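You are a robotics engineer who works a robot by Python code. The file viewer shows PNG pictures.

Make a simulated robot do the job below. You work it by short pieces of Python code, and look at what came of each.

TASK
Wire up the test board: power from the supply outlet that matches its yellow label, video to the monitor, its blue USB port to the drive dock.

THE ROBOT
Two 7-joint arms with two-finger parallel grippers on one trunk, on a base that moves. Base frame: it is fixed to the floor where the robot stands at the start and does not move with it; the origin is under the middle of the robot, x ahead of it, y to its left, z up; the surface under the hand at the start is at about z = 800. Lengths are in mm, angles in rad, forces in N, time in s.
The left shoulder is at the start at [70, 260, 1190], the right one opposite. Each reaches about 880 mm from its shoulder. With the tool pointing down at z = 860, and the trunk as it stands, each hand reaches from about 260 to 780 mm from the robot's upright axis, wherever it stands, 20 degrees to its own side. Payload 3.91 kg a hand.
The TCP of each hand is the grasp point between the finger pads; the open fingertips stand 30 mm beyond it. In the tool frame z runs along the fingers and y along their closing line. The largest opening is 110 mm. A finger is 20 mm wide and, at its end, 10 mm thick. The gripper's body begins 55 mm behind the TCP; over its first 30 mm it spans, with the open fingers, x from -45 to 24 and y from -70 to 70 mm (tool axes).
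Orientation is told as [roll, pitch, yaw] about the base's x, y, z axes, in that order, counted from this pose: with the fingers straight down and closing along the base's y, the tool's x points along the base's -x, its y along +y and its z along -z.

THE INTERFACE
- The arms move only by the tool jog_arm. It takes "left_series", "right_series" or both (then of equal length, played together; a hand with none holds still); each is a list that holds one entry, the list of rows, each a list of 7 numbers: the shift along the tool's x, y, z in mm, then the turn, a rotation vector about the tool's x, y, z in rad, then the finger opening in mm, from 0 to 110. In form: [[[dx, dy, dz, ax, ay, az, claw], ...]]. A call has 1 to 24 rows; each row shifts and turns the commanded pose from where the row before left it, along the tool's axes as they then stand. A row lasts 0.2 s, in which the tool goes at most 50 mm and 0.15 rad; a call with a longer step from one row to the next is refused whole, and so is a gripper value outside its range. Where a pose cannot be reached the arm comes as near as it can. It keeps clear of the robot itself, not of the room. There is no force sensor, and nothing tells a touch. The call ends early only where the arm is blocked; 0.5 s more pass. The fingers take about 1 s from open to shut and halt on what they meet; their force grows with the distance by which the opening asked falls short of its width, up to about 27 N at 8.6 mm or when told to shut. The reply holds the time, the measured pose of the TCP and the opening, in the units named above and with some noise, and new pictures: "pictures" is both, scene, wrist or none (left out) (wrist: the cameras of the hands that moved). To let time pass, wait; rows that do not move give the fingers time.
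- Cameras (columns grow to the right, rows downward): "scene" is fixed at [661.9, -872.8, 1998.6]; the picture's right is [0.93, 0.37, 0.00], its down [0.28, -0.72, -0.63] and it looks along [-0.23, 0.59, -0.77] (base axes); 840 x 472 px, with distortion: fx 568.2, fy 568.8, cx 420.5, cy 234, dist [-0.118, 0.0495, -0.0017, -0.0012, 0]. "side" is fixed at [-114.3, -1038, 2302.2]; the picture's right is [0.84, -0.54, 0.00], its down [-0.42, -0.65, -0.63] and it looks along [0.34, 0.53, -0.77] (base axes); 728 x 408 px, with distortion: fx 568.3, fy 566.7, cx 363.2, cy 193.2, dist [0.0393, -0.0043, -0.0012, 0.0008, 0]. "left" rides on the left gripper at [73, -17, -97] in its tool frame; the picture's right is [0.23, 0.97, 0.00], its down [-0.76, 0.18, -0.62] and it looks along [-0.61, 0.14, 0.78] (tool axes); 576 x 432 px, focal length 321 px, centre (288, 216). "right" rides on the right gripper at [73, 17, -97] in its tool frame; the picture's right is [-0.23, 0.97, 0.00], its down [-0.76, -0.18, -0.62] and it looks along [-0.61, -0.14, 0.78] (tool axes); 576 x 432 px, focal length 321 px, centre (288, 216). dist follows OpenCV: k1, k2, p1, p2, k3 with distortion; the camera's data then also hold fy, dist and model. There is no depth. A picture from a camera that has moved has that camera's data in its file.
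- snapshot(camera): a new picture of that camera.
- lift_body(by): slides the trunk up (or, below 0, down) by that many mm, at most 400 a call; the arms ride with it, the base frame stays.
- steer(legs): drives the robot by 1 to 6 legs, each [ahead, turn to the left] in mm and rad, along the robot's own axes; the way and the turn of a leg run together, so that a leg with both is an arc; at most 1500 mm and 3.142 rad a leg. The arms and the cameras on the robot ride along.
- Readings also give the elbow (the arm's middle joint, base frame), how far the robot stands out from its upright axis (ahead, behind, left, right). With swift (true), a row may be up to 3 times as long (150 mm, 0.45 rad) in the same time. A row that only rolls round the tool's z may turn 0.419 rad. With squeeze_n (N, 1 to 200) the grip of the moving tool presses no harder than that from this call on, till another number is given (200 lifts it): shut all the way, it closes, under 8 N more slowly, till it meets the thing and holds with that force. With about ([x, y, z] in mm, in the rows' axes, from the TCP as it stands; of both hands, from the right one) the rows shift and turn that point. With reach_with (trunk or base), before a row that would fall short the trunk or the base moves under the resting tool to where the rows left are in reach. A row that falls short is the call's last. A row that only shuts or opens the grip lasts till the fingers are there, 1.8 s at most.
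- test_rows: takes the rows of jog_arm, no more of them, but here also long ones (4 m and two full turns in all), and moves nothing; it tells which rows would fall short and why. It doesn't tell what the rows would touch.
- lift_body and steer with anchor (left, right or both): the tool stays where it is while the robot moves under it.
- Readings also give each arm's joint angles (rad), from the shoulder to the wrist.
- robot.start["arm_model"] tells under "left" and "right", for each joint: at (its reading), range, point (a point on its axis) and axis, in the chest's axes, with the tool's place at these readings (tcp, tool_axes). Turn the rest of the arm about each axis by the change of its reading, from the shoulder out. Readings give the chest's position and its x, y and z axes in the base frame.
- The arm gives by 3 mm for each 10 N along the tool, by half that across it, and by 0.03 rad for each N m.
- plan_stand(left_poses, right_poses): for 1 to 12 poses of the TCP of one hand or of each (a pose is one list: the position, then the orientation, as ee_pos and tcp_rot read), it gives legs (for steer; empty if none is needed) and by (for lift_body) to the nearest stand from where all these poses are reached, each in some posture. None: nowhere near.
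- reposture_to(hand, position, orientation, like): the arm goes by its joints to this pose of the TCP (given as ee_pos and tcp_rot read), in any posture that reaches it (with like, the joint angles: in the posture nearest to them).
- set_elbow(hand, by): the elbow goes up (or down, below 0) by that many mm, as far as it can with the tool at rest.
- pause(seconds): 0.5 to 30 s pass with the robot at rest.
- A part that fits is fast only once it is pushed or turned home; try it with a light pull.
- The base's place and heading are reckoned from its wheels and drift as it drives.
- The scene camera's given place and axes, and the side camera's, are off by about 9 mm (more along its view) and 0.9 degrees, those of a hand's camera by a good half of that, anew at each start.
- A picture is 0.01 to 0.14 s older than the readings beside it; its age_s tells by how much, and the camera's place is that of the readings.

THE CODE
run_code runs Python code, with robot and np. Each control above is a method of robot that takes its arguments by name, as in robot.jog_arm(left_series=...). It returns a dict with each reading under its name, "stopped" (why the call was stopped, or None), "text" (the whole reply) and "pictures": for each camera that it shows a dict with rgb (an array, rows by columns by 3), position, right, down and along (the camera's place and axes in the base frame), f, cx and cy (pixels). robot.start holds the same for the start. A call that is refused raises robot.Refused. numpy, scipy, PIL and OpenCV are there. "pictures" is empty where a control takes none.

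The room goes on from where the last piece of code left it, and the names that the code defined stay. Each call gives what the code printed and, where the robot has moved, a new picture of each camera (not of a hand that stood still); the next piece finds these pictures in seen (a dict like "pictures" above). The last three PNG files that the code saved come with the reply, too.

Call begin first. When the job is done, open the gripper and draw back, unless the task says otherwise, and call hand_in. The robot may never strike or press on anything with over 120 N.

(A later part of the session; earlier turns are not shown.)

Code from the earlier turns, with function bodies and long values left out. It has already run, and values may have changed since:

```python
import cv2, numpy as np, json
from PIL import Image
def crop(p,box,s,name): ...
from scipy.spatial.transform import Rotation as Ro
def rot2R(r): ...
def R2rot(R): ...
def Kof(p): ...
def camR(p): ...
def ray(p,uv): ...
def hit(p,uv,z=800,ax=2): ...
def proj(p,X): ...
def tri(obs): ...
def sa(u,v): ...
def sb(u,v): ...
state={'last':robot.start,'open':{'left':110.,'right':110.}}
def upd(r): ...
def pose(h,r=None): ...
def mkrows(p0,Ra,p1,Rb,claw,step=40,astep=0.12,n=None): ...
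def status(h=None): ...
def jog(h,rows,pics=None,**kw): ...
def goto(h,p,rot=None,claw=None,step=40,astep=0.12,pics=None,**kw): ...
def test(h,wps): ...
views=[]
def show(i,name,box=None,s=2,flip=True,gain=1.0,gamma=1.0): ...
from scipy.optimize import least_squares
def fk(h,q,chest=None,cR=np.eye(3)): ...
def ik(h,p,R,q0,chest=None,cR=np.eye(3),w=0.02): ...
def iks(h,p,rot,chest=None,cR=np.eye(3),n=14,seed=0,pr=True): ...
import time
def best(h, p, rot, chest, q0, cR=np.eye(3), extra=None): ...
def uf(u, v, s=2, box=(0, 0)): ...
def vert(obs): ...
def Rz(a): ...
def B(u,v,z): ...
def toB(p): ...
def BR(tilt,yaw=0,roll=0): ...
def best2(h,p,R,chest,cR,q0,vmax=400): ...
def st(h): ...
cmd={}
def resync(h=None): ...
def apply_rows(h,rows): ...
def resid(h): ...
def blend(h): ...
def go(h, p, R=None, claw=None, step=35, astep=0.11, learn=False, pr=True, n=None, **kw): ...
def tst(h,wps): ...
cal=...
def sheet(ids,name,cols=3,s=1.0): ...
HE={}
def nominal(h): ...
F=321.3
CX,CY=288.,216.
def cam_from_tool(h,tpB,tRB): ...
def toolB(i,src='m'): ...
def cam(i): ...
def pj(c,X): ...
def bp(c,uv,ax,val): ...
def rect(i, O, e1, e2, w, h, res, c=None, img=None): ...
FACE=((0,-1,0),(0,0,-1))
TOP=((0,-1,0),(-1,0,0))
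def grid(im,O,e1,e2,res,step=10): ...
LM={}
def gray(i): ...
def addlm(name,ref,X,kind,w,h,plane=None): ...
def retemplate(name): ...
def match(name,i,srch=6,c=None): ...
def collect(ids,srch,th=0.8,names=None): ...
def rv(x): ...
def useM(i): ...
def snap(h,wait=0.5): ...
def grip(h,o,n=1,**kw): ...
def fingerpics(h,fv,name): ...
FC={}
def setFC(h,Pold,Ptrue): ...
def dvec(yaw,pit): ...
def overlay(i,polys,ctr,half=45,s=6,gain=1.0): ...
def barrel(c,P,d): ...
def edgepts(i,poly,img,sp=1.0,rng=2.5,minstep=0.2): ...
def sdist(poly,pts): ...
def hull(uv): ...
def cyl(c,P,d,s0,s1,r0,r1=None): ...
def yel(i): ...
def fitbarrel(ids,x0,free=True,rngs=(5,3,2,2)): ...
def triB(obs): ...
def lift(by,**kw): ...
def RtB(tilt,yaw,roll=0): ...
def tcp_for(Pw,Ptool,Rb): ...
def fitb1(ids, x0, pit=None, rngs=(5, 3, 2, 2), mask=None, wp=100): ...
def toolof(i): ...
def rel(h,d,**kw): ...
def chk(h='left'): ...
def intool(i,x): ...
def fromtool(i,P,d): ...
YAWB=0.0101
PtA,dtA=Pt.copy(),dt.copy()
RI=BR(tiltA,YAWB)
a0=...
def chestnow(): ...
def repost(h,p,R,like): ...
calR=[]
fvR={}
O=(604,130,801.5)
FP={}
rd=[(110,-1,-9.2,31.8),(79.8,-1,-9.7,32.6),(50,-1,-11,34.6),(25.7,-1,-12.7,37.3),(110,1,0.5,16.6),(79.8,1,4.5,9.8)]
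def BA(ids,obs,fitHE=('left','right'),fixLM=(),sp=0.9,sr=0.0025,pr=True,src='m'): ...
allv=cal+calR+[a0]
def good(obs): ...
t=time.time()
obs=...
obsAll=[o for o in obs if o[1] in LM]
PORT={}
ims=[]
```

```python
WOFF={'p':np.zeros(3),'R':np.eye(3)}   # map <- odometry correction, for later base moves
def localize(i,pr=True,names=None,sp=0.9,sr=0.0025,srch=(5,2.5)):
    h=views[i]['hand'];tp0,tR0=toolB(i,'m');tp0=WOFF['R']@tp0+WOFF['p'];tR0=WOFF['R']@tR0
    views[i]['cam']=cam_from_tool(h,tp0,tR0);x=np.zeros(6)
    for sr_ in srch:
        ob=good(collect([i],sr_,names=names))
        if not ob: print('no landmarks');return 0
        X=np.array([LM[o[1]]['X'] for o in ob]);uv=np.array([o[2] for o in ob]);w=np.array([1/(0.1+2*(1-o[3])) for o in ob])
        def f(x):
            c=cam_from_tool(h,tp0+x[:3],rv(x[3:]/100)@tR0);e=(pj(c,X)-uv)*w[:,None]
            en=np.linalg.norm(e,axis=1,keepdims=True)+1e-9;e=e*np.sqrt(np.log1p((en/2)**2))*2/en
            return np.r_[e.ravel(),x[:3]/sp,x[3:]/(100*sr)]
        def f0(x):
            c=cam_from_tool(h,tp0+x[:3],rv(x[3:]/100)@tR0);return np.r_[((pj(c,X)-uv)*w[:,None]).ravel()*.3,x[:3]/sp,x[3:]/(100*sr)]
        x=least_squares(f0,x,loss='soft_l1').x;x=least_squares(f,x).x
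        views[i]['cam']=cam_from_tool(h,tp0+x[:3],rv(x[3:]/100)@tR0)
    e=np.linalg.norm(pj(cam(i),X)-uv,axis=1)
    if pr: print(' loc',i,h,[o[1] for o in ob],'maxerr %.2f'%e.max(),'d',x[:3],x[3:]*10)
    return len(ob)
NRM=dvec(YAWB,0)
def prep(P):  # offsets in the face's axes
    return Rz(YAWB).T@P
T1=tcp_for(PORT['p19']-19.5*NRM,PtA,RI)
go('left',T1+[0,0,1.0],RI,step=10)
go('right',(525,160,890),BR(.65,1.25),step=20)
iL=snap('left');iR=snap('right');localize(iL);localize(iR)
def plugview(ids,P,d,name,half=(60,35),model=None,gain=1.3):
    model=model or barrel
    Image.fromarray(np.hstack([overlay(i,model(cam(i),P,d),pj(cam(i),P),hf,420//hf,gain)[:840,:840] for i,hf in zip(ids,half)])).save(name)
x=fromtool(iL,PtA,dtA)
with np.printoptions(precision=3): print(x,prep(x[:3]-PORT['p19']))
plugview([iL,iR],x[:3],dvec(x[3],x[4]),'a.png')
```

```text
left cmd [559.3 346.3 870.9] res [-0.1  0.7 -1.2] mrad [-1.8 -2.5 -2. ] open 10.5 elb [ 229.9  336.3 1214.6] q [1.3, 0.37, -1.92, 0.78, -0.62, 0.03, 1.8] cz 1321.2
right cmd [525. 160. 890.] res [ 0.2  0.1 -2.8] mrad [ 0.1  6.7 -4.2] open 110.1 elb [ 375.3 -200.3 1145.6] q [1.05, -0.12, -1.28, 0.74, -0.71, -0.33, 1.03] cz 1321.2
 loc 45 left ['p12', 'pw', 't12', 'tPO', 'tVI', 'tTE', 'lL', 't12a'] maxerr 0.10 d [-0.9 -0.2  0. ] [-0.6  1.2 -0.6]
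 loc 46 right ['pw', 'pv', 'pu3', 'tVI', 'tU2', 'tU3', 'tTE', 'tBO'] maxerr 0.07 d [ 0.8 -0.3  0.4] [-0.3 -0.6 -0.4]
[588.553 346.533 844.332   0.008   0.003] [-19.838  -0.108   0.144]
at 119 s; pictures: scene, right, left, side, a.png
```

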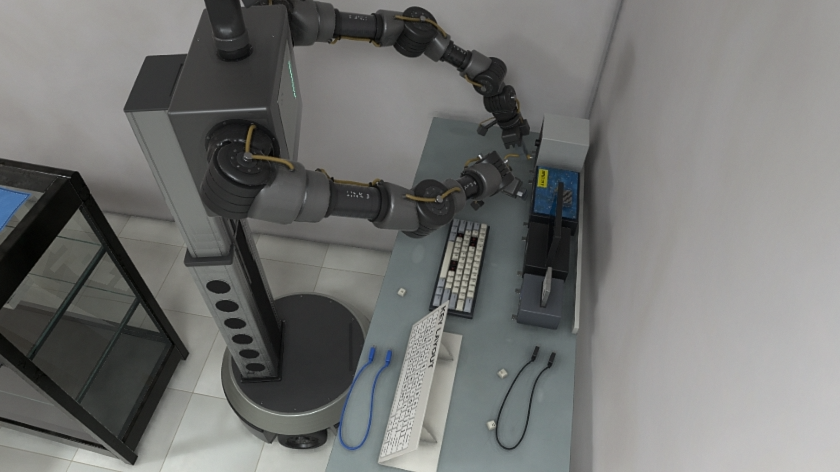

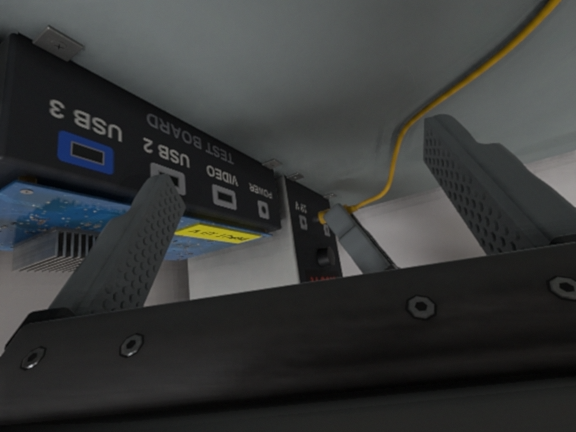

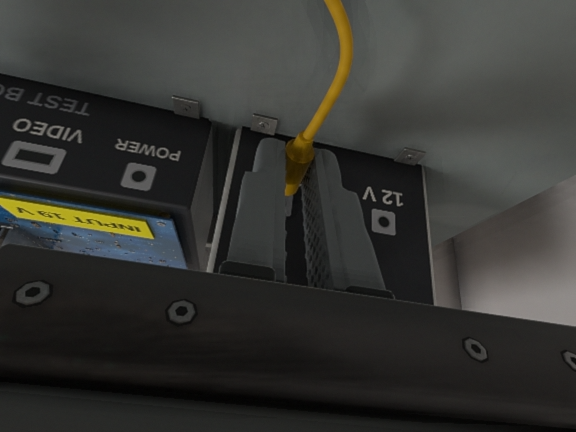

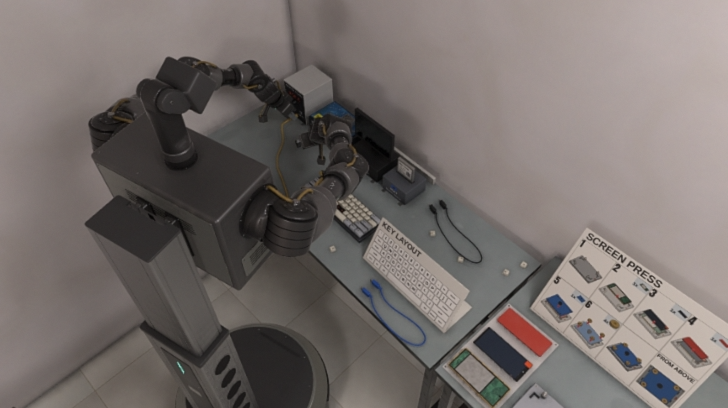

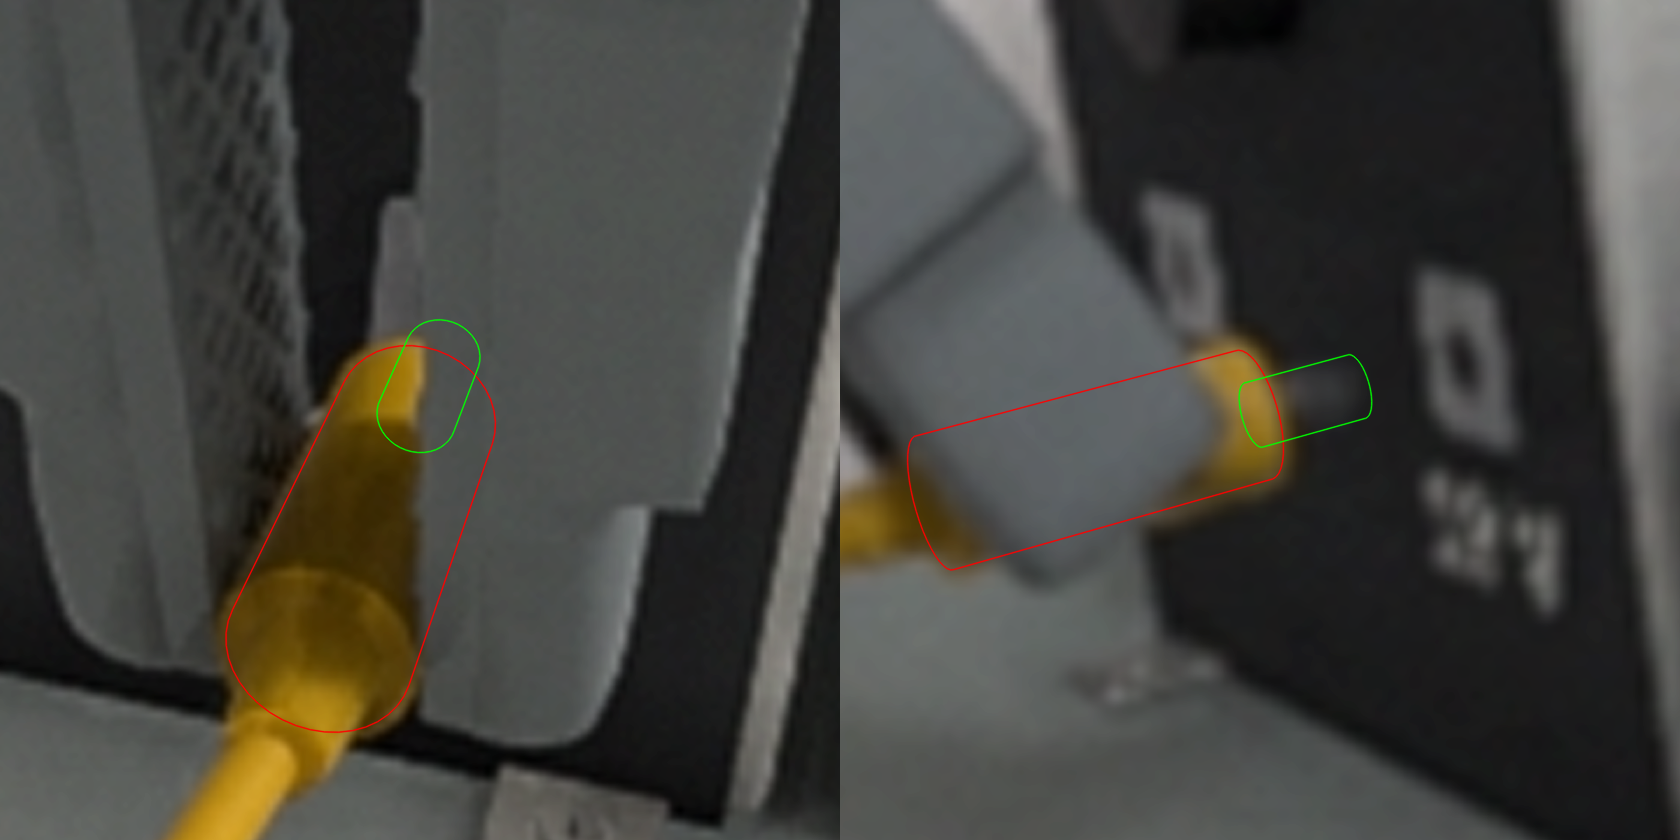

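```python
def meas(h,port,Pt,dt,pr=True):
    i=snap(h);n=localize(i,pr=pr);x=fromtool(i,Pt,dt);e=prep(x[:3]-PORT[port])
    with np.printoptions(precision=2): print('  shoulder-port',e,'yaw %.3f pit %.3f'%(x[3]-YAWB,x[4]),'nLM',n,'meas-cmd',resid(h)[0])
    return i,e
def step(h,d,**kw):
    kw.setdefault('step',4);kw.setdefault('pr',False)
    return rel(h,WOFF['R'].T@Rz(YAWB)@np.array(d,float),**kw)
step('left',[4,0,0]);i,e=meas('left','p19',PtA,dtA)
step('left',[-12-e[0],-e[1],-e[2]]);i,e=meas('left','p19',PtA,dtA)
```

```text
loc 47 left ['p12', 'pw', 't12', 'tPO', 'tTE', 'lL', 't12a'] maxerr 0.11 d [-0.1  0.4  0.8] [-0.3  0.7 -0.6]
  shoulder-port [-15.56  -0.46  -0.05] yaw -0.003 pit 0.004 nLM 7 meas-cmd [-0.09 -0.7  -1.97]
 loc 48 left ['p12', 'pw', 't12', 'tPO', 'tTE', 'lL', 't12a'] maxerr 0.15 d [-0.4  0.2  0.1] [-0.2  0.9 -0.6]
  shoulder-port [-12.57   0.35   0.63] yaw -0.003 pit 0.004 nLM 7 meas-cmd [-0.33 -0.23 -0.62]
at 121 s; pictures: scene, left, side
```

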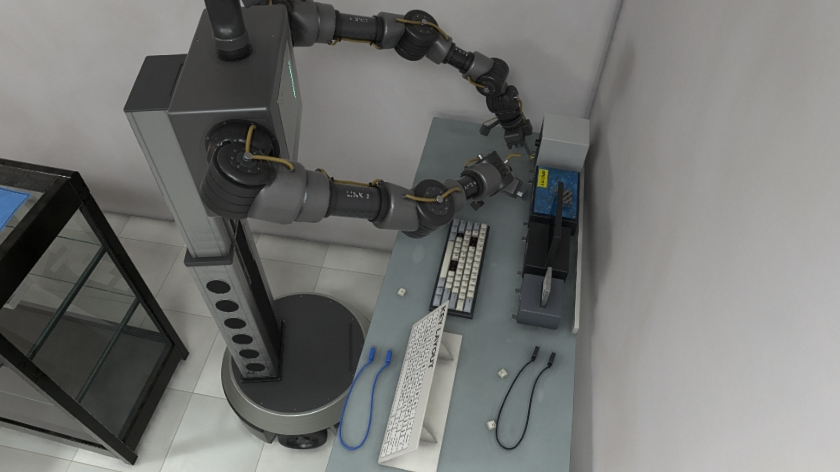

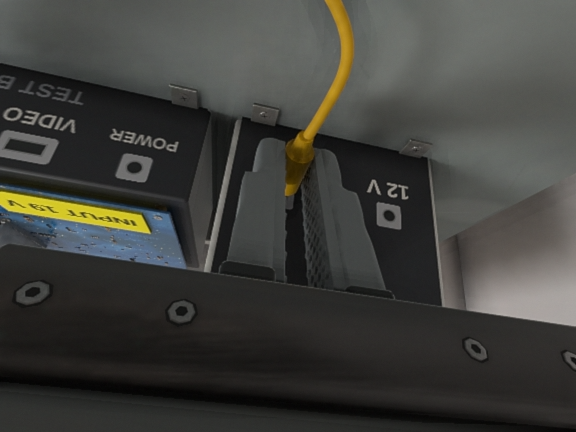

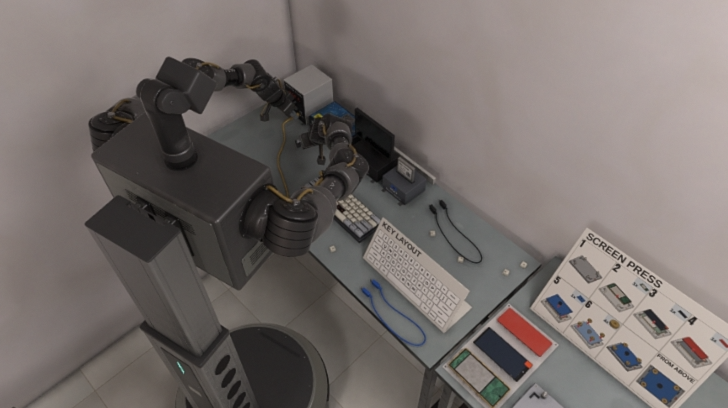

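```python
step('left',[1.8,-0.7*e[1],-0.7*e[2]]);i,e=meas('left','p19',PtA,dtA,False)
step('left',[-6.5-e[0],-0.7*e[1],-0.7*e[2]],step=2);i,e=meas('left','p19',PtA,dtA,False)
iR=snap('right');localize(iR)
x=fromtool(i,PtA,dtA);plugview([i,iR],x[:3],dvec(x[3],x[4]),'a.png')
```

```text
shoulder-port [-9.98  0.8  -0.02] yaw -0.002 pit 0.002 nLM 7 meas-cmd [ 0.05  0.34 -0.88]
  shoulder-port [-7.83  0.11 -0.05] yaw 0.002 pit -0.004 nLM 7 meas-cmd [-0.77  0.43 -0.5 ]
 loc 51 right ['pw', 'pv', 'pu3', 'tVI', 'tU2', 'tU3', 'tTE', 'tBO'] maxerr 0.07 d [ 0.8 -0.3  0.5] [-0.6 -0.7 -0.5]
at 124 s; pictures: scene, left, side, a.png
```

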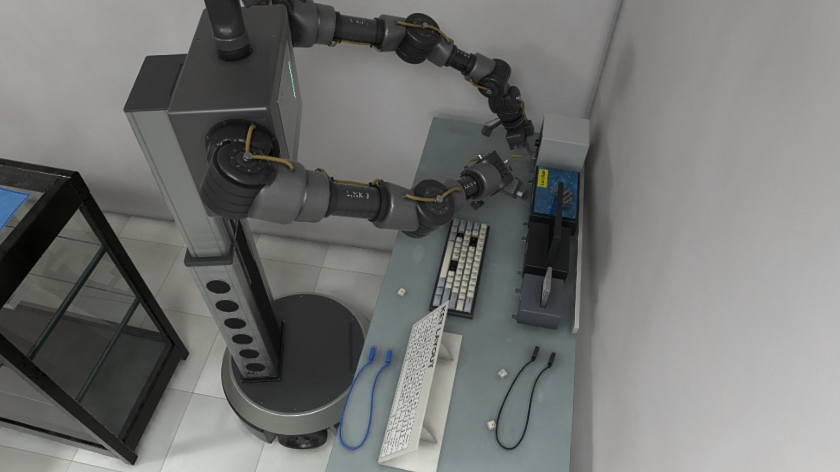

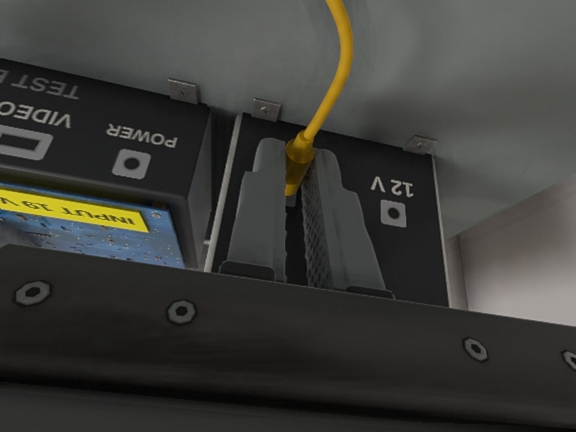

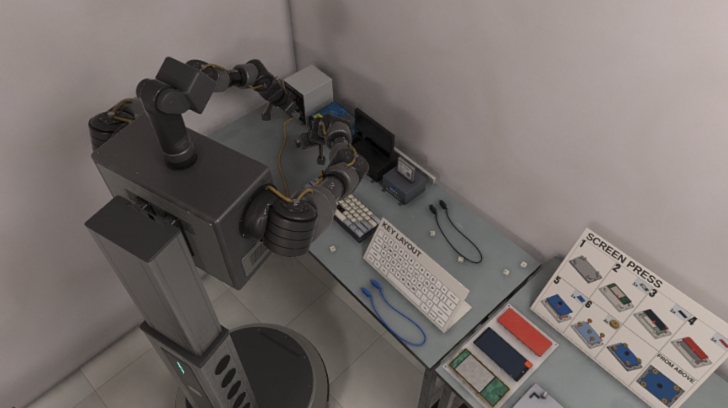

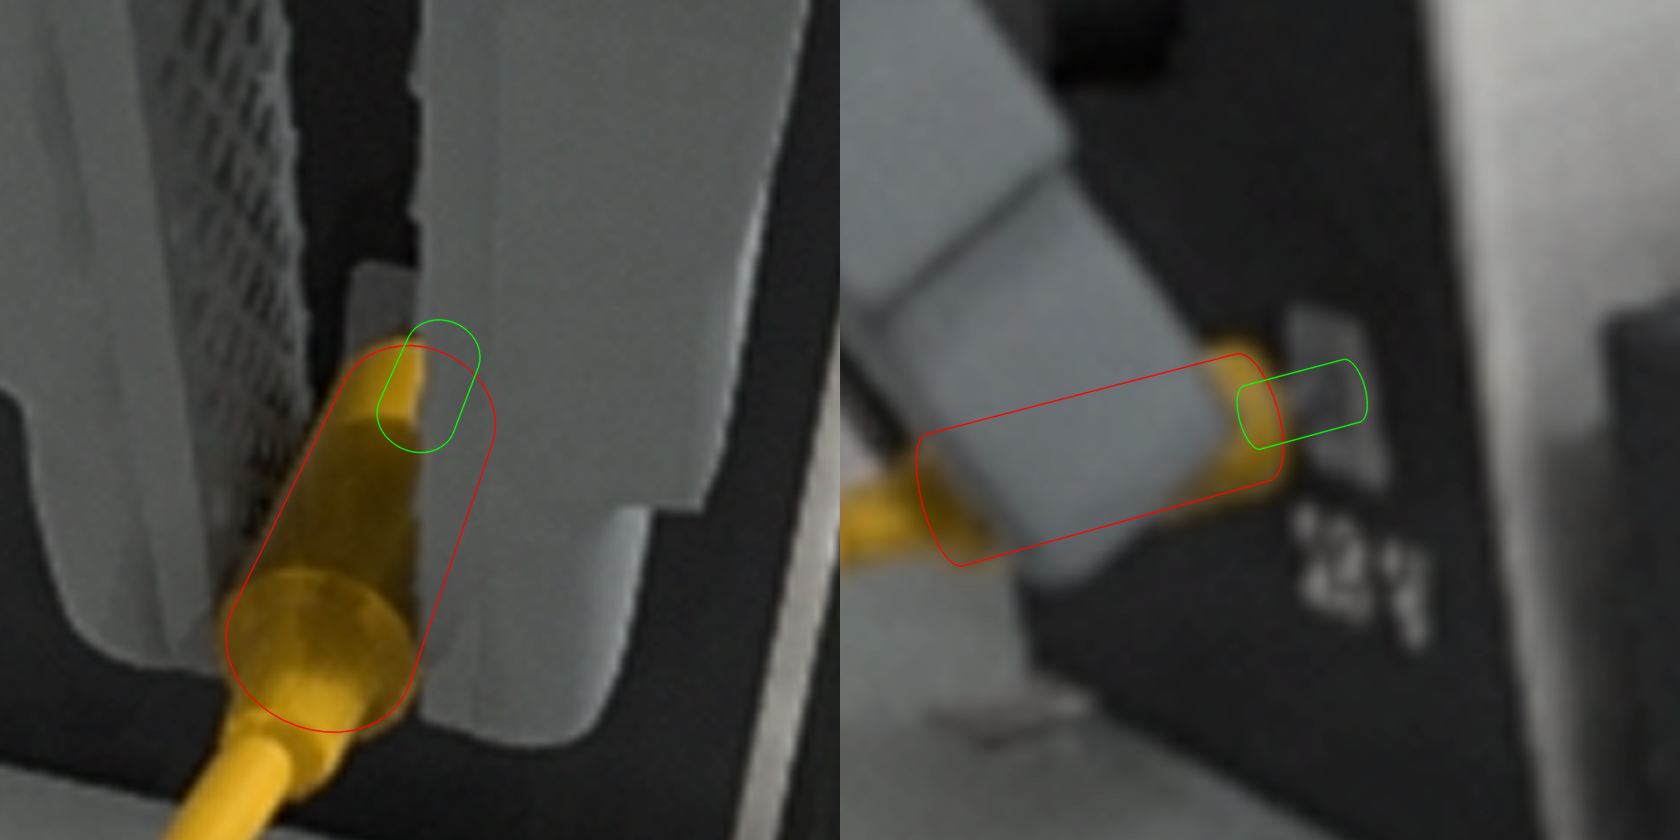

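```python
for k in range(3):
    step('left',[2,0,0],step=2);i,e=meas('left','p19',PtA,dtA,False)
iR=snap('right');localize(iR)
x=fromtool(i,PtA,dtA);plugview([i,iR],x[:3],dvec(x[3],x[4]),'a.png')
```

```text
shoulder-port [-6.63  0.13 -0.03] yaw 0.002 pit -0.007 nLM 7 meas-cmd [-0.86  1.51  0.3 ]
  shoulder-port [-5.4   0.13 -0.  ] yaw 0.001 pit -0.009 nLM 7 meas-cmd [-1.91  0.52 -0.4 ]
  shoulder-port [-4.54  0.12 -0.02] yaw 0.002 pit -0.010 nLM 7 meas-cmd [-2.44  0.15  0.6 ]
 loc 55 right ['pw', 'pv', 'pu3', 'tVI', 'tU2', 'tU3', 'tTE', 'tBO'] maxerr 0.06 d [-0.3  0.3 -1.5] [-1.5  1.   0.9]
at 128 s; pictures: scene, left, side, a.png
```

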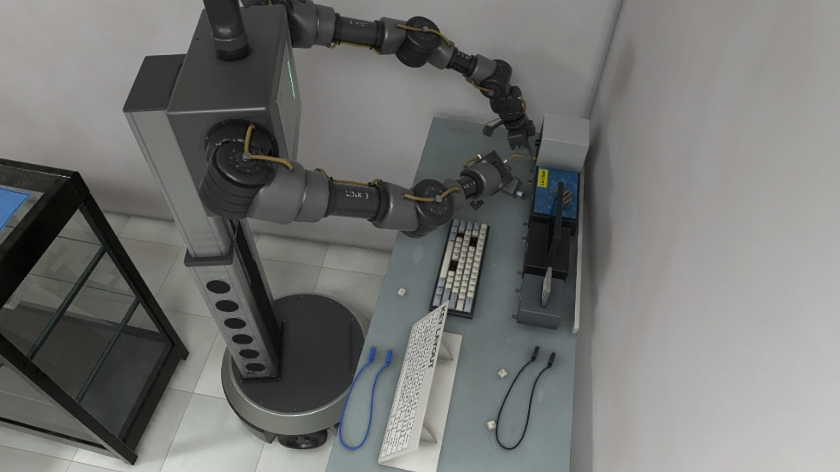

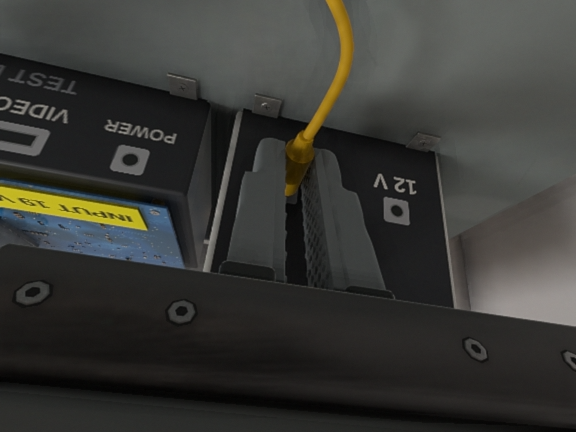

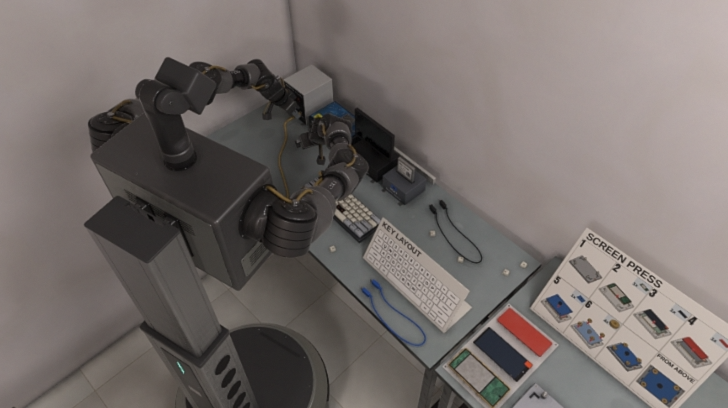

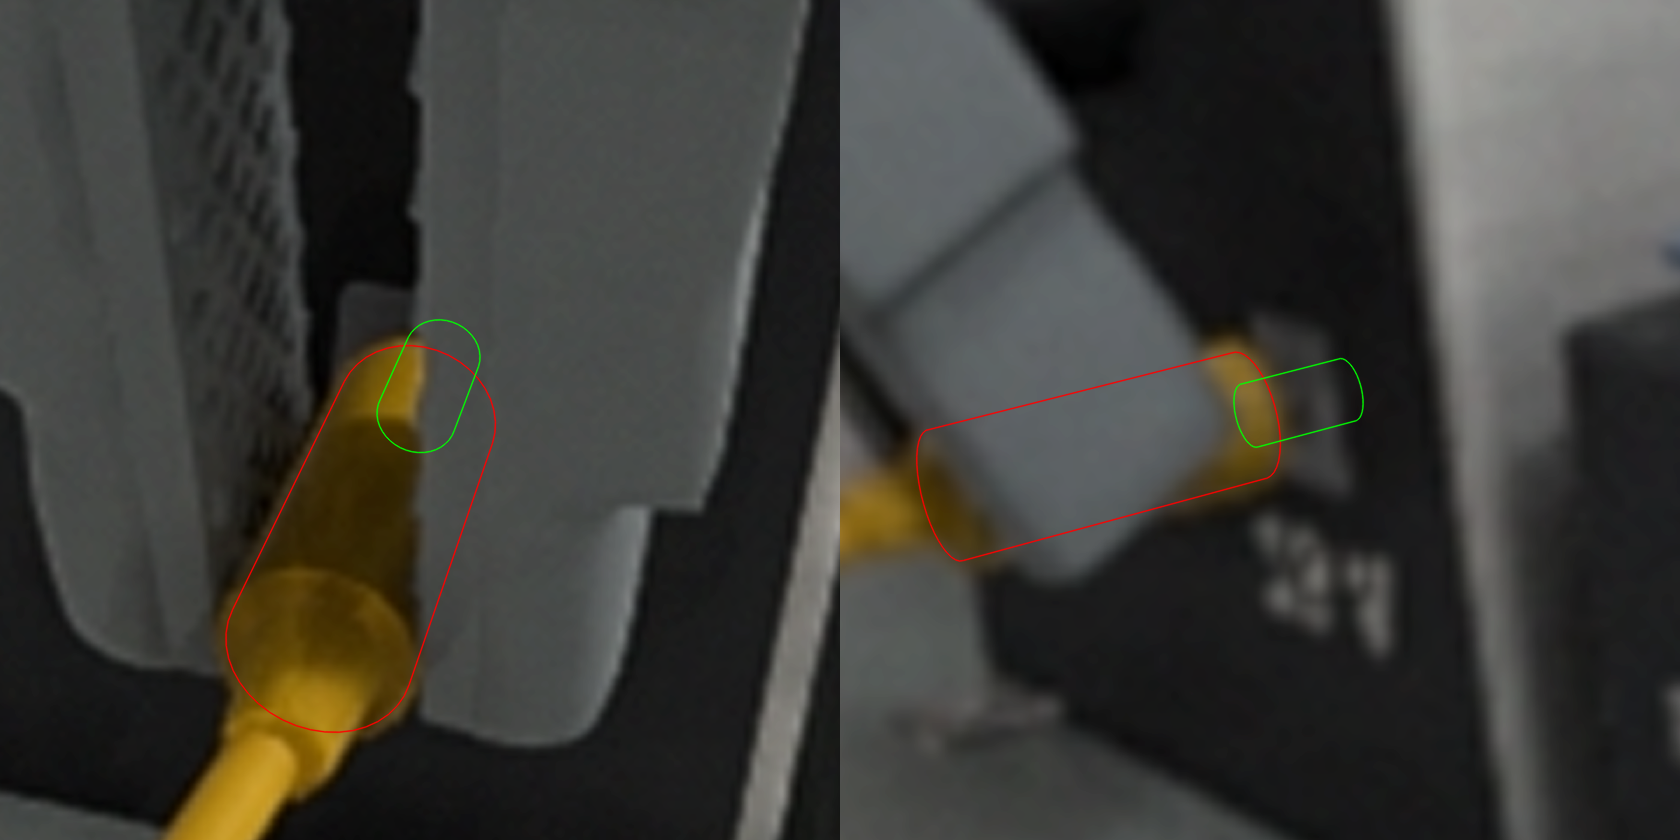

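```python
for k in range(3):
    step('left',[2,0,0],step=2);i,e=meas('left','p19',PtA,dtA,False)
    if e[0]>-0.5: break
iR=snap('right');localize(iR)
x=fromtool(i,PtA,dtA);plugview([i,iR],x[:3],dvec(x[3],x[4]),'a.png')
```

```text
shoulder-port [-4.05  0.13 -0.03] yaw 0.001 pit -0.011 nLM 7 meas-cmd [-5.08  0.54 -1.1 ]
  shoulder-port [-0.93  0.15 -0.04] yaw -0.002 pit -0.009 nLM 7 meas-cmd [-4.06 -0.18 -0.3 ]
  shoulder-port [ 0.25  0.12 -0.01] yaw 0.000 pit -0.014 nLM 7 meas-cmd [-4.15 -0.32  0.6 ]
 loc 59 right ['pw', 'pv', 'pu3', 'tVI', 'tU2', 'tU3', 'tTE', 'tBO'] maxerr 0.07 d [-0.2  0.4 -1.5] [-1.3  1.   0.2]
at 131 s; pictures: scene, left, side, a.png
```

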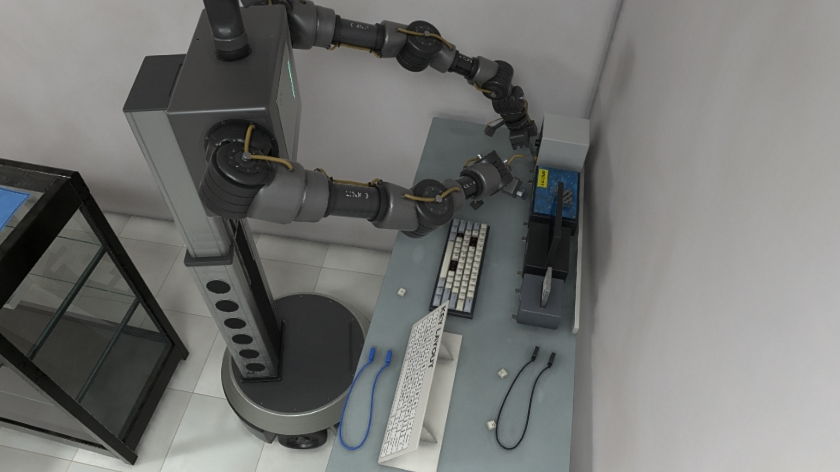

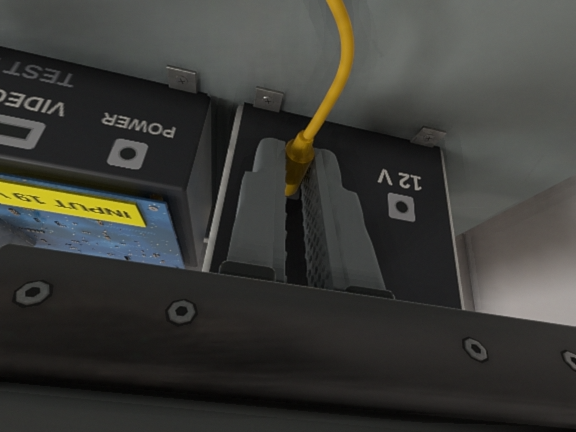

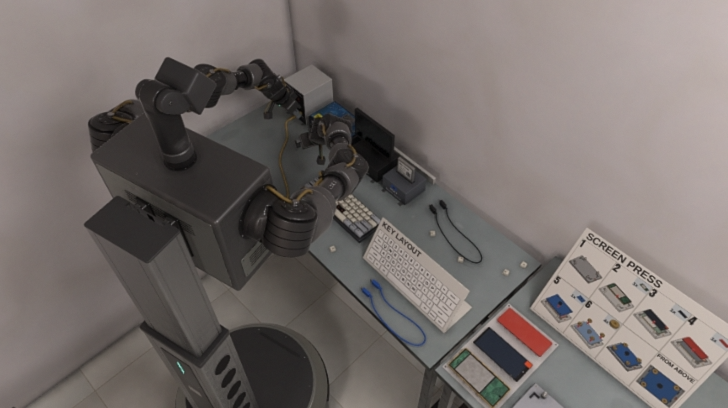

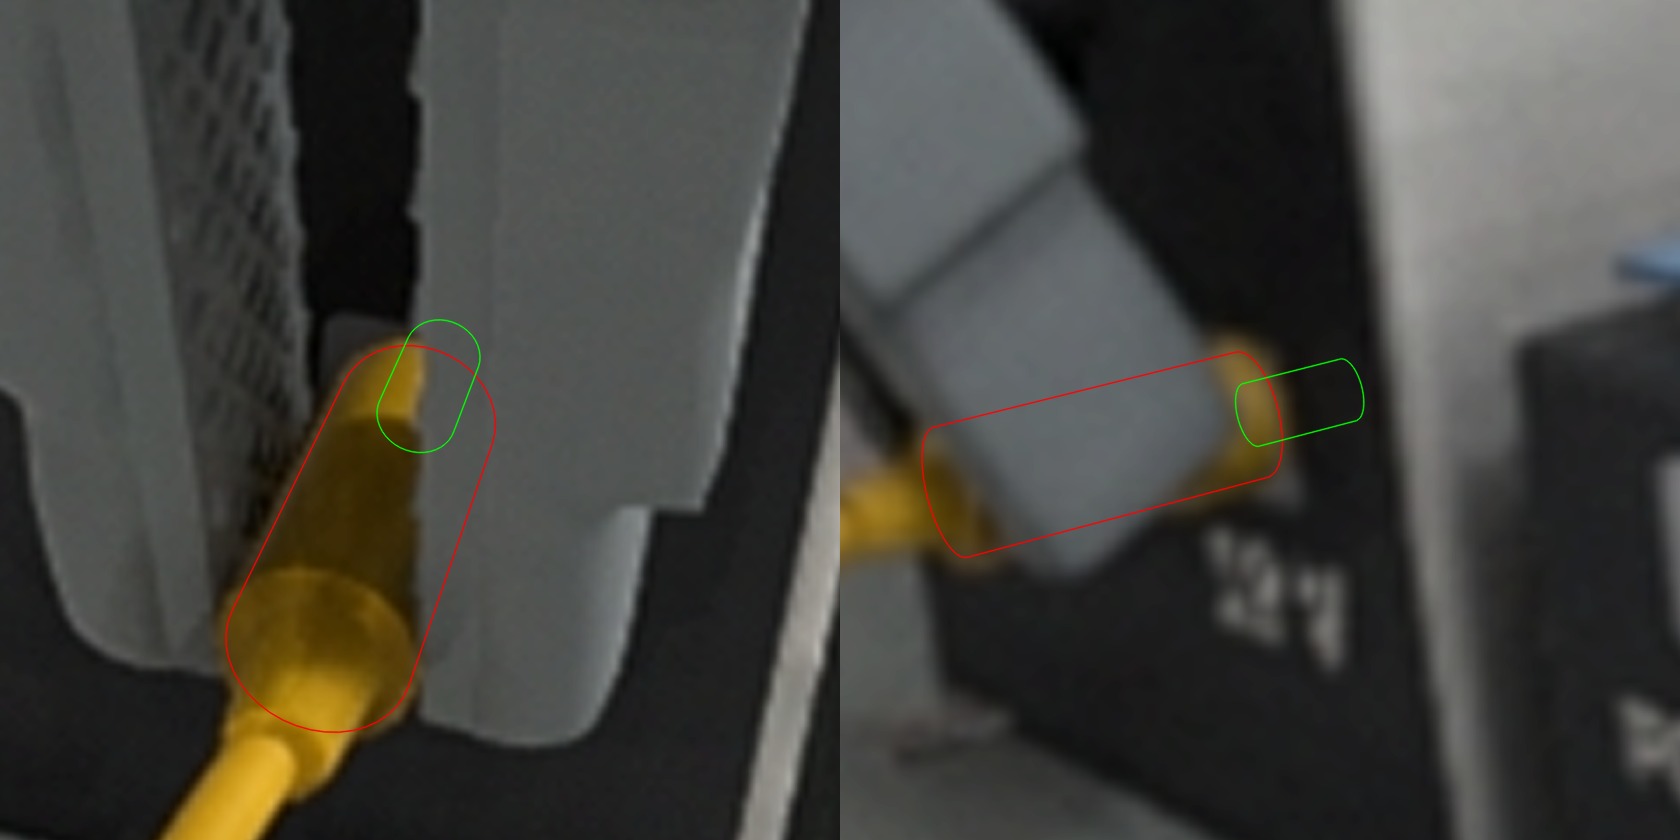

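```python
step('left',[1.5,0,0],step=2);i,e=meas('left','p19',PtA,dtA,False)
step('left',[-6.5,0,0],step=2);i,e=meas('left','p19',PtA,dtA,False)
step('left',[-1.5,0,0],step=2);i,e=meas('left','p19',PtA,dtA,False)
```

```text
shoulder-port [ 0.24  0.15 -0.01] yaw -0.002 pit -0.014 nLM 7 meas-cmd [-5.63 -0.24  0.6 ]
  shoulder-port [ 0.2   0.1  -0.06] yaw 0.002 pit 0.001 nLM 6 meas-cmd [ 0.52 -0.42  0.1 ]
  shoulder-port [ 0.2   0.08 -0.06] yaw 0.002 pit 0.001 nLM 6 meas-cmd [ 1.92 -0.39  0.1 ]
at 135 s; pictures: scene, side
```

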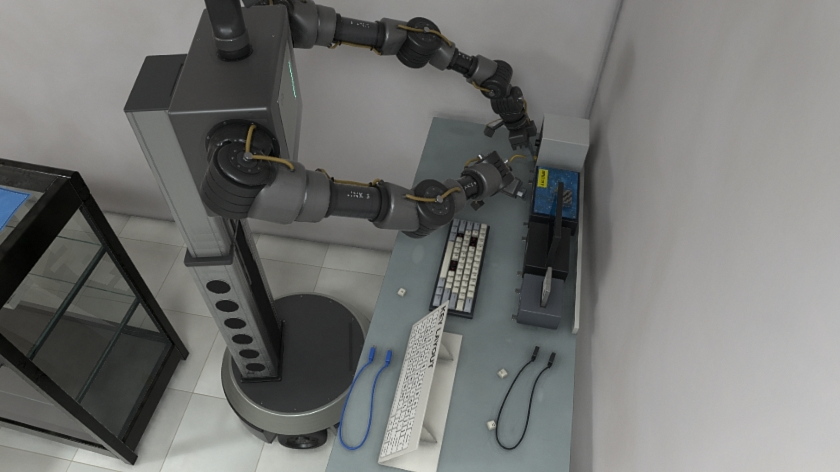

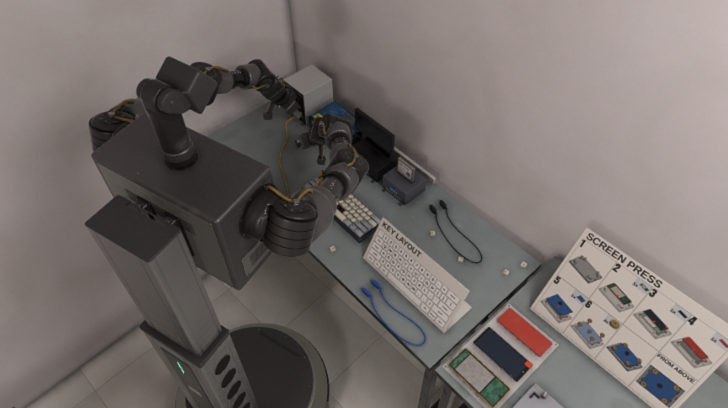

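```python
def backoff(h,dist,**kw):
    p,R=cmd[h];return go(h,toB(p-R[:,2]*dist),step=12,**kw)
step('left',[1.3,0,0],step=2)
grip('left',21)
backoff('left',30)
rel('left',[-30,0,25],step=15,claw=60)
iL=snap('left');iR=snap('right');localize(iL);localize(iR)
x0=np.r_[PORT['p19'],YAWB,0]
x,e,n=fitb1([iL,iR],x0,wp=10)
with np.printoptions(precision=3): print(prep(x[:3]-PORT['p19']),x[3:],e,n)
plugview([iL,iR],x[:3],dvec(x[3],x[4]),'a.png',half=(42,35))
```

```text
left opening 21.5
left cmd [565.5 346.1 897.3] res [ 0.2 -0.6 -0.9] mrad [ 0.  -0.5 -1.1] open 21.5 elb [ 230.9  340.  1226.7] q [1.34, 0.38, -1.88, 0.81, -0.68, 0.01, 1.79] cz 1322.2
left cmd [535.5 346.1 922.3] res [ 2.9  0.9 -0.7] mrad [-1.8 -1.5 -1. ] open 59.4 elb [ 207.2  380.8 1256.7] q [1.4, 0.51, -1.88, 1.07, -0.71, -0.1, 1.87] cz 1324.9
 loc 63 left ['pw', 'pv', 't12', 'tPO', 'tVI', 'tTE', 'lR', 't12a'] maxerr 0.04 d [-1.2 -0.4  0.8] [-0.7  0.5  0.7]
 loc 64 right ['pw', 'pv', 'pu3', 'tVI', 'tU2', 'tU3', 'tTE', 'tBO'] maxerr 0.04 d [-0.6  0.2 -0.2] [-0.1  0.6  1.1]
[-0.905 -0.259  0.434] [0.002 0.003] 0.06563684959434113 [103, 73]
at 139 s; pictures: scene, left, side, a.png
```

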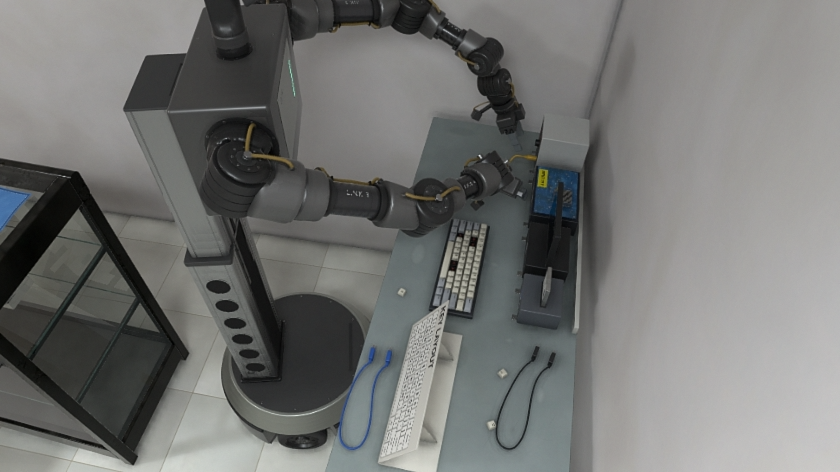

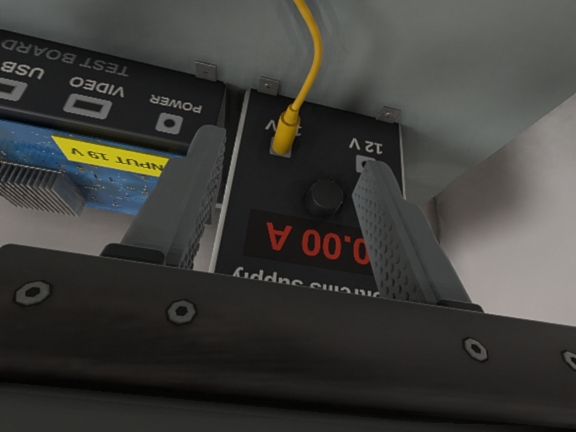

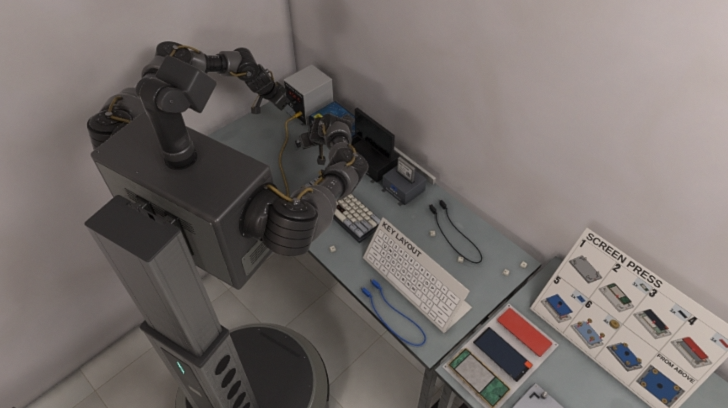

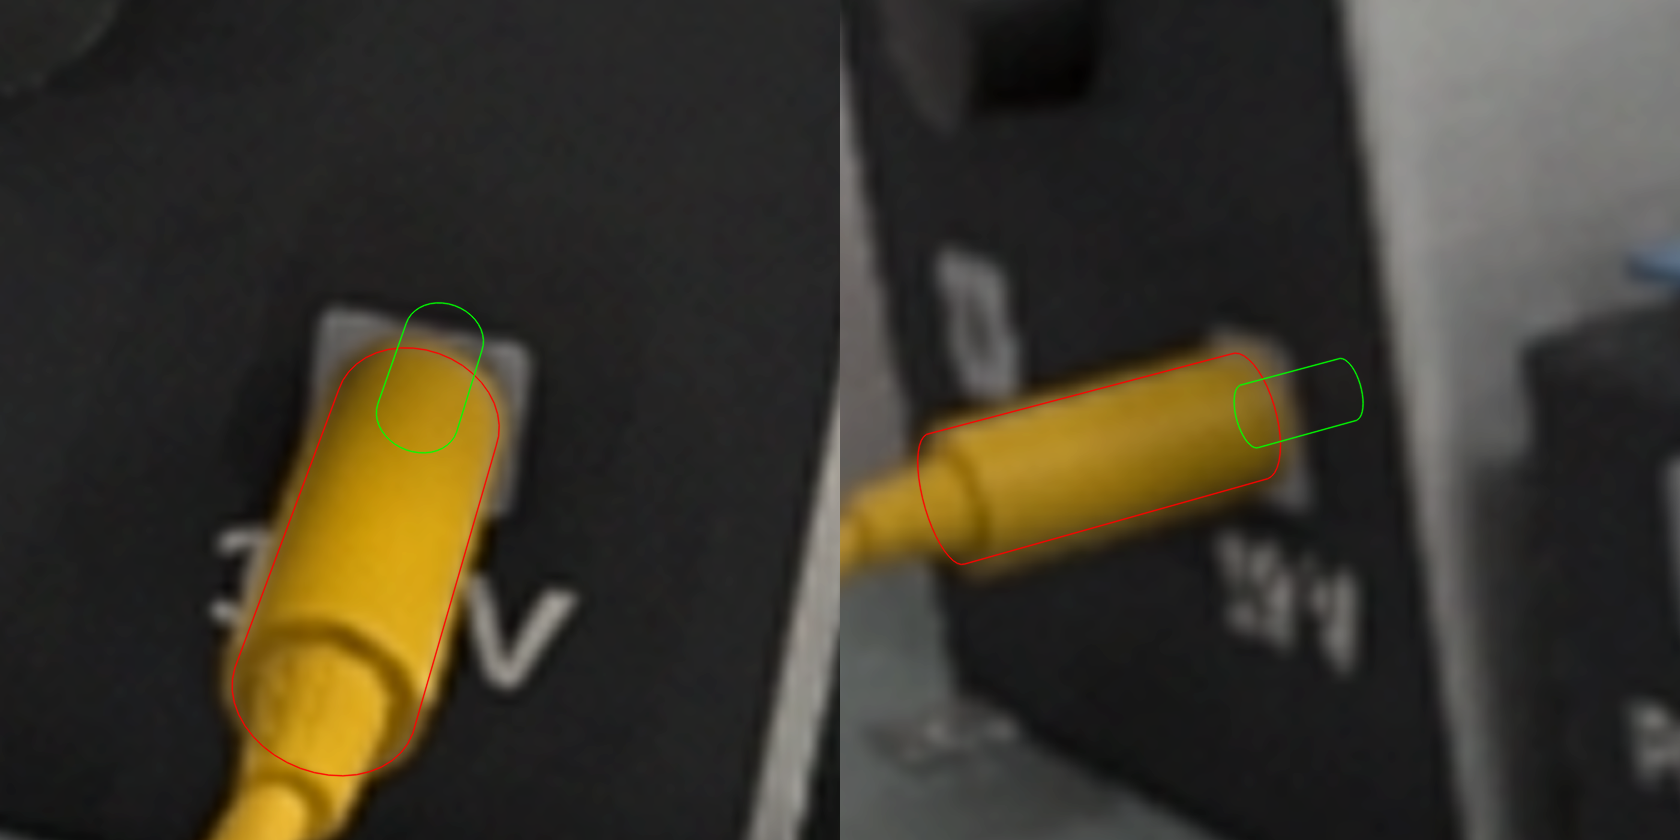

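```python
wps=[((520,60,960),BR(.5,1.1)),((520,-200,1080),BR(.3,0.9))]
if tst('right',wps):
    for p,R in wps: go('right',p,R)
wps=[((480,280,960),BR(.3,-0.4)),((390,150,940),BR(.2,-1.2)),((310,50,900),BR(0.05,-1.8))]
if tst('left',wps):
    for p,R in wps: go('left',p,R,learn=True)
    b0=snap('left')
    O=(310,40,806);Image.fromarray(grid(rect(b0,O,*TOP,200,140,0.2),O,*TOP,0.2)).save('a.png')
```

```text
test: every row is in reach
right cmd [520.  60. 960.] res [ 0.5  0.7 -0.4] mrad [ 4.2 -5.1  2.6] open 110.1 elb [ 411.1 -282.2 1151.3] q [1.08, 0.12, -1.11, 1.26, -1.18, -0.64, 1.5] cz 1318.2
right cmd [ 520. -200. 1080.] res [ 0.5  0.6 -1.5] mrad [ 2.8  0.2 -2.4] open 110.1 elb [ 436.5 -494.1 1349. ] q [1.66, 0.72, -1.67, 1.94, -1.26, -0.13, 2.18] cz 1325.8
test: every row is in reach
left cmd [480. 280. 960.] res [ 3.4 -0.4  0.2] mrad [-2.2  2.  -1.9] open 59.4 elb [ 204.3  391.5 1294.6] q [1.51, 0.53, -1.89, 1.33, -0.92, -0.0, 1.69] cz 1326.1
left cmd [390. 150. 940.] res [1.  0.6 1.3] mrad [0.9 0.4 0. ] open 59.4 elb [ 230.   358.6 1295.2] q [1.52, 0.43, -1.96, 1.68, -0.98, -0.04, 1.3] cz 1326.1
left cmd [310.  50. 900.] res [ 0.3  0.4 -0.8] mrad [1.9 3.7 4.8] open 59.4 elb [ 279.4  272.4 1269.9] q [1.46, 0.15, -2.04, 1.83, -1.08, -0.2, 1.13] cz 1326.1
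at 150 s; pictures: scene, right, left, side, a.png
```

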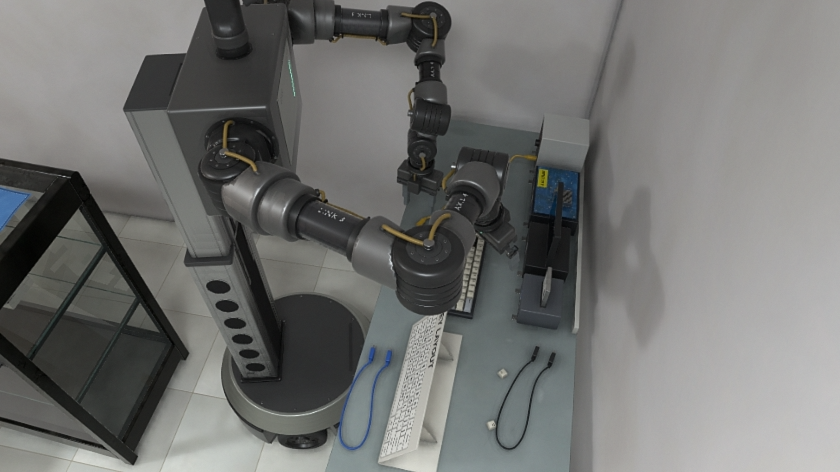

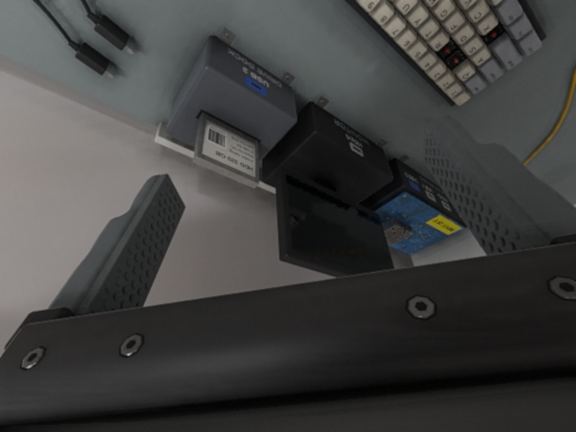

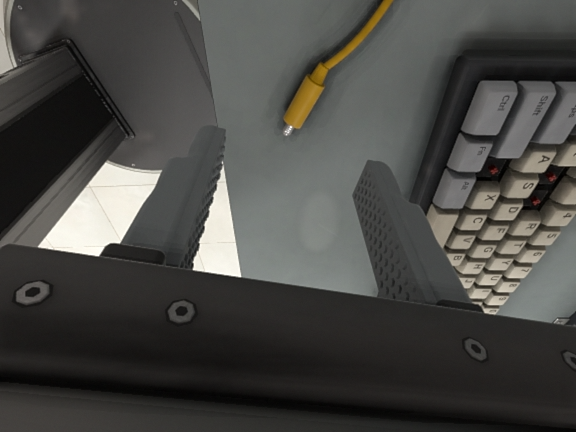

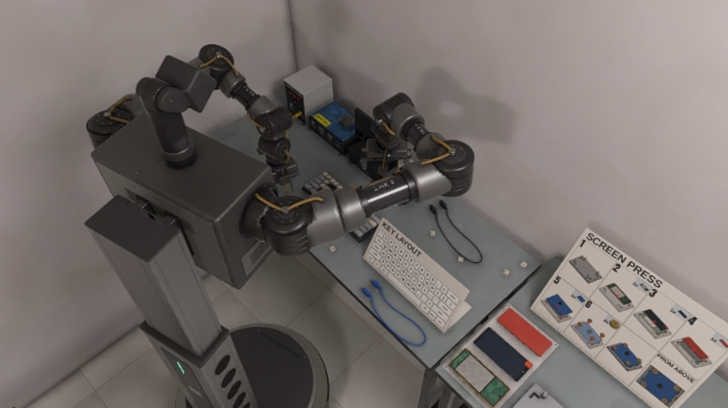

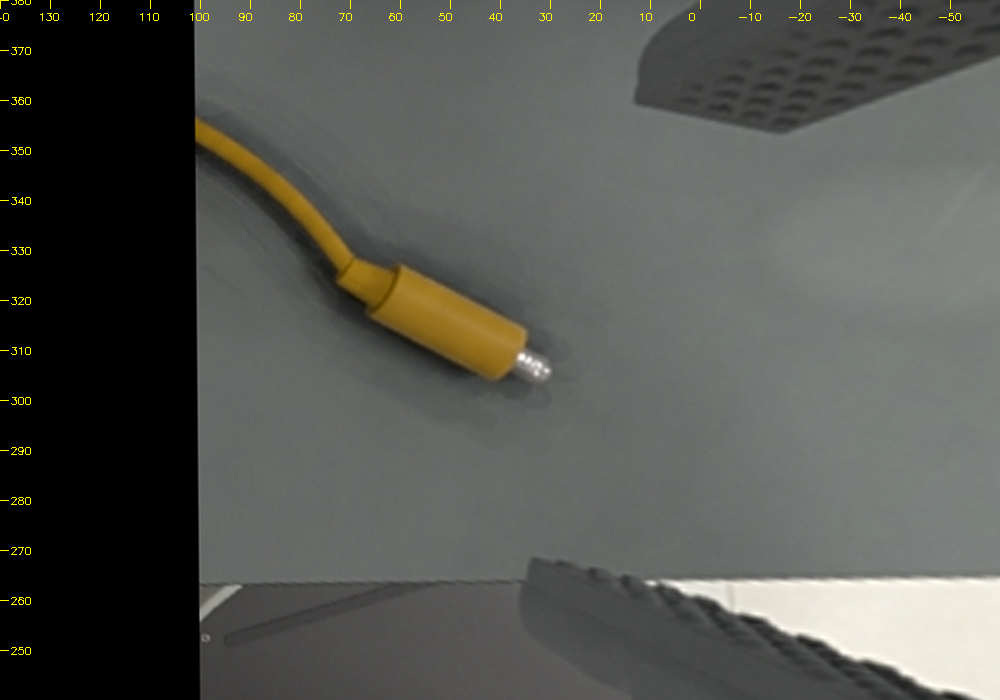

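```python
go('left',(335,45,885),BR(0.1,-0.8),learn=True);b1=snap('left')
with np.printoptions(precision=3):
    xb,e=fitbarrel([b0,b1],[309.5,38.5,806,-2.04,0,27.8,5.79]);print(xb,e)
    print(fitb1([b1],xb,wp=1))
im=np.hstack([overlay(i,barrel(cam(i),xb[:3]+xb[7+3*k:10+3*k],dvec(xb[3],xb[4])),pj(cam(i),xb[:3]-10*dvec(xb[3],xb[4])),50,6) for k,i in enumerate([b0,b1])])
Image.fromarray(im).save('a.png')
th=0.36;zg=30-(5.4-10*np.sin(th))/np.cos(th);RG=BR(th,xb[3])
TG=tcp_for(xb[:3]-15.5*dvec(xb[3],xb[4]),(0,0,zg),RG)
if tst('left',[(TG+[0,0,40],RG),(TG,RG)]):
    go('left',TG+[0,0,40],RG,claw=30,learn=True)
    go('left',TG+[0,0,10],RG,step=12,learn=True)
    xa=xb;g,x,d=chk()
```

```text
left cmd [335.  45. 885.] res [-0.4 -1.2 -1.5] mrad [-1.4  2.8  1.7] open 59.4 elb [ 268.1  277.6 1233.1] q [1.35, 0.19, -1.92, 1.76, -1.13, -0.32, 2.01] cz 1323.0
[309.466  36.924 803.477  -2.04   -0.029  28.051   5.851  -0.047   0.337  -0.766   0.047  -0.337   0.766] 0.029184675575521624
(array([309.019,  37.112, 806.184,  -2.041,  -0.023]), np.float64(0.028847866549178036), [147])
test: every row is in reach
left cmd [320.9  59.5 870.1] res [ 0.7 -0.2 -0. ] mrad [ 0.9 -2.6 -3.6] open 30.3 elb [ 253.8  312.6 1239.6] q [1.39, 0.28, -2.06, 1.64, -0.84, 0.09, 0.57] cz 1324.3
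left cmd [320.9  59.5 840.1] res [ 1.  -1.2 -0.7] mrad [ 1.8 -0.9  0.7] open 30.3 elb [ 254.8  304.3 1220.4] q [1.33, 0.26, -2.08, 1.56, -0.82, 0.09, 0.52] cz 1324.3
[310.206  38.382 806.344  -2.043  -0.03 ] [136] need [-0.464  2.546 -6.168] in tool [ 4.09  -1.567  5.055] corner above table 7.054257571323774
at 158 s; pictures: scene, left, side, a.png
```

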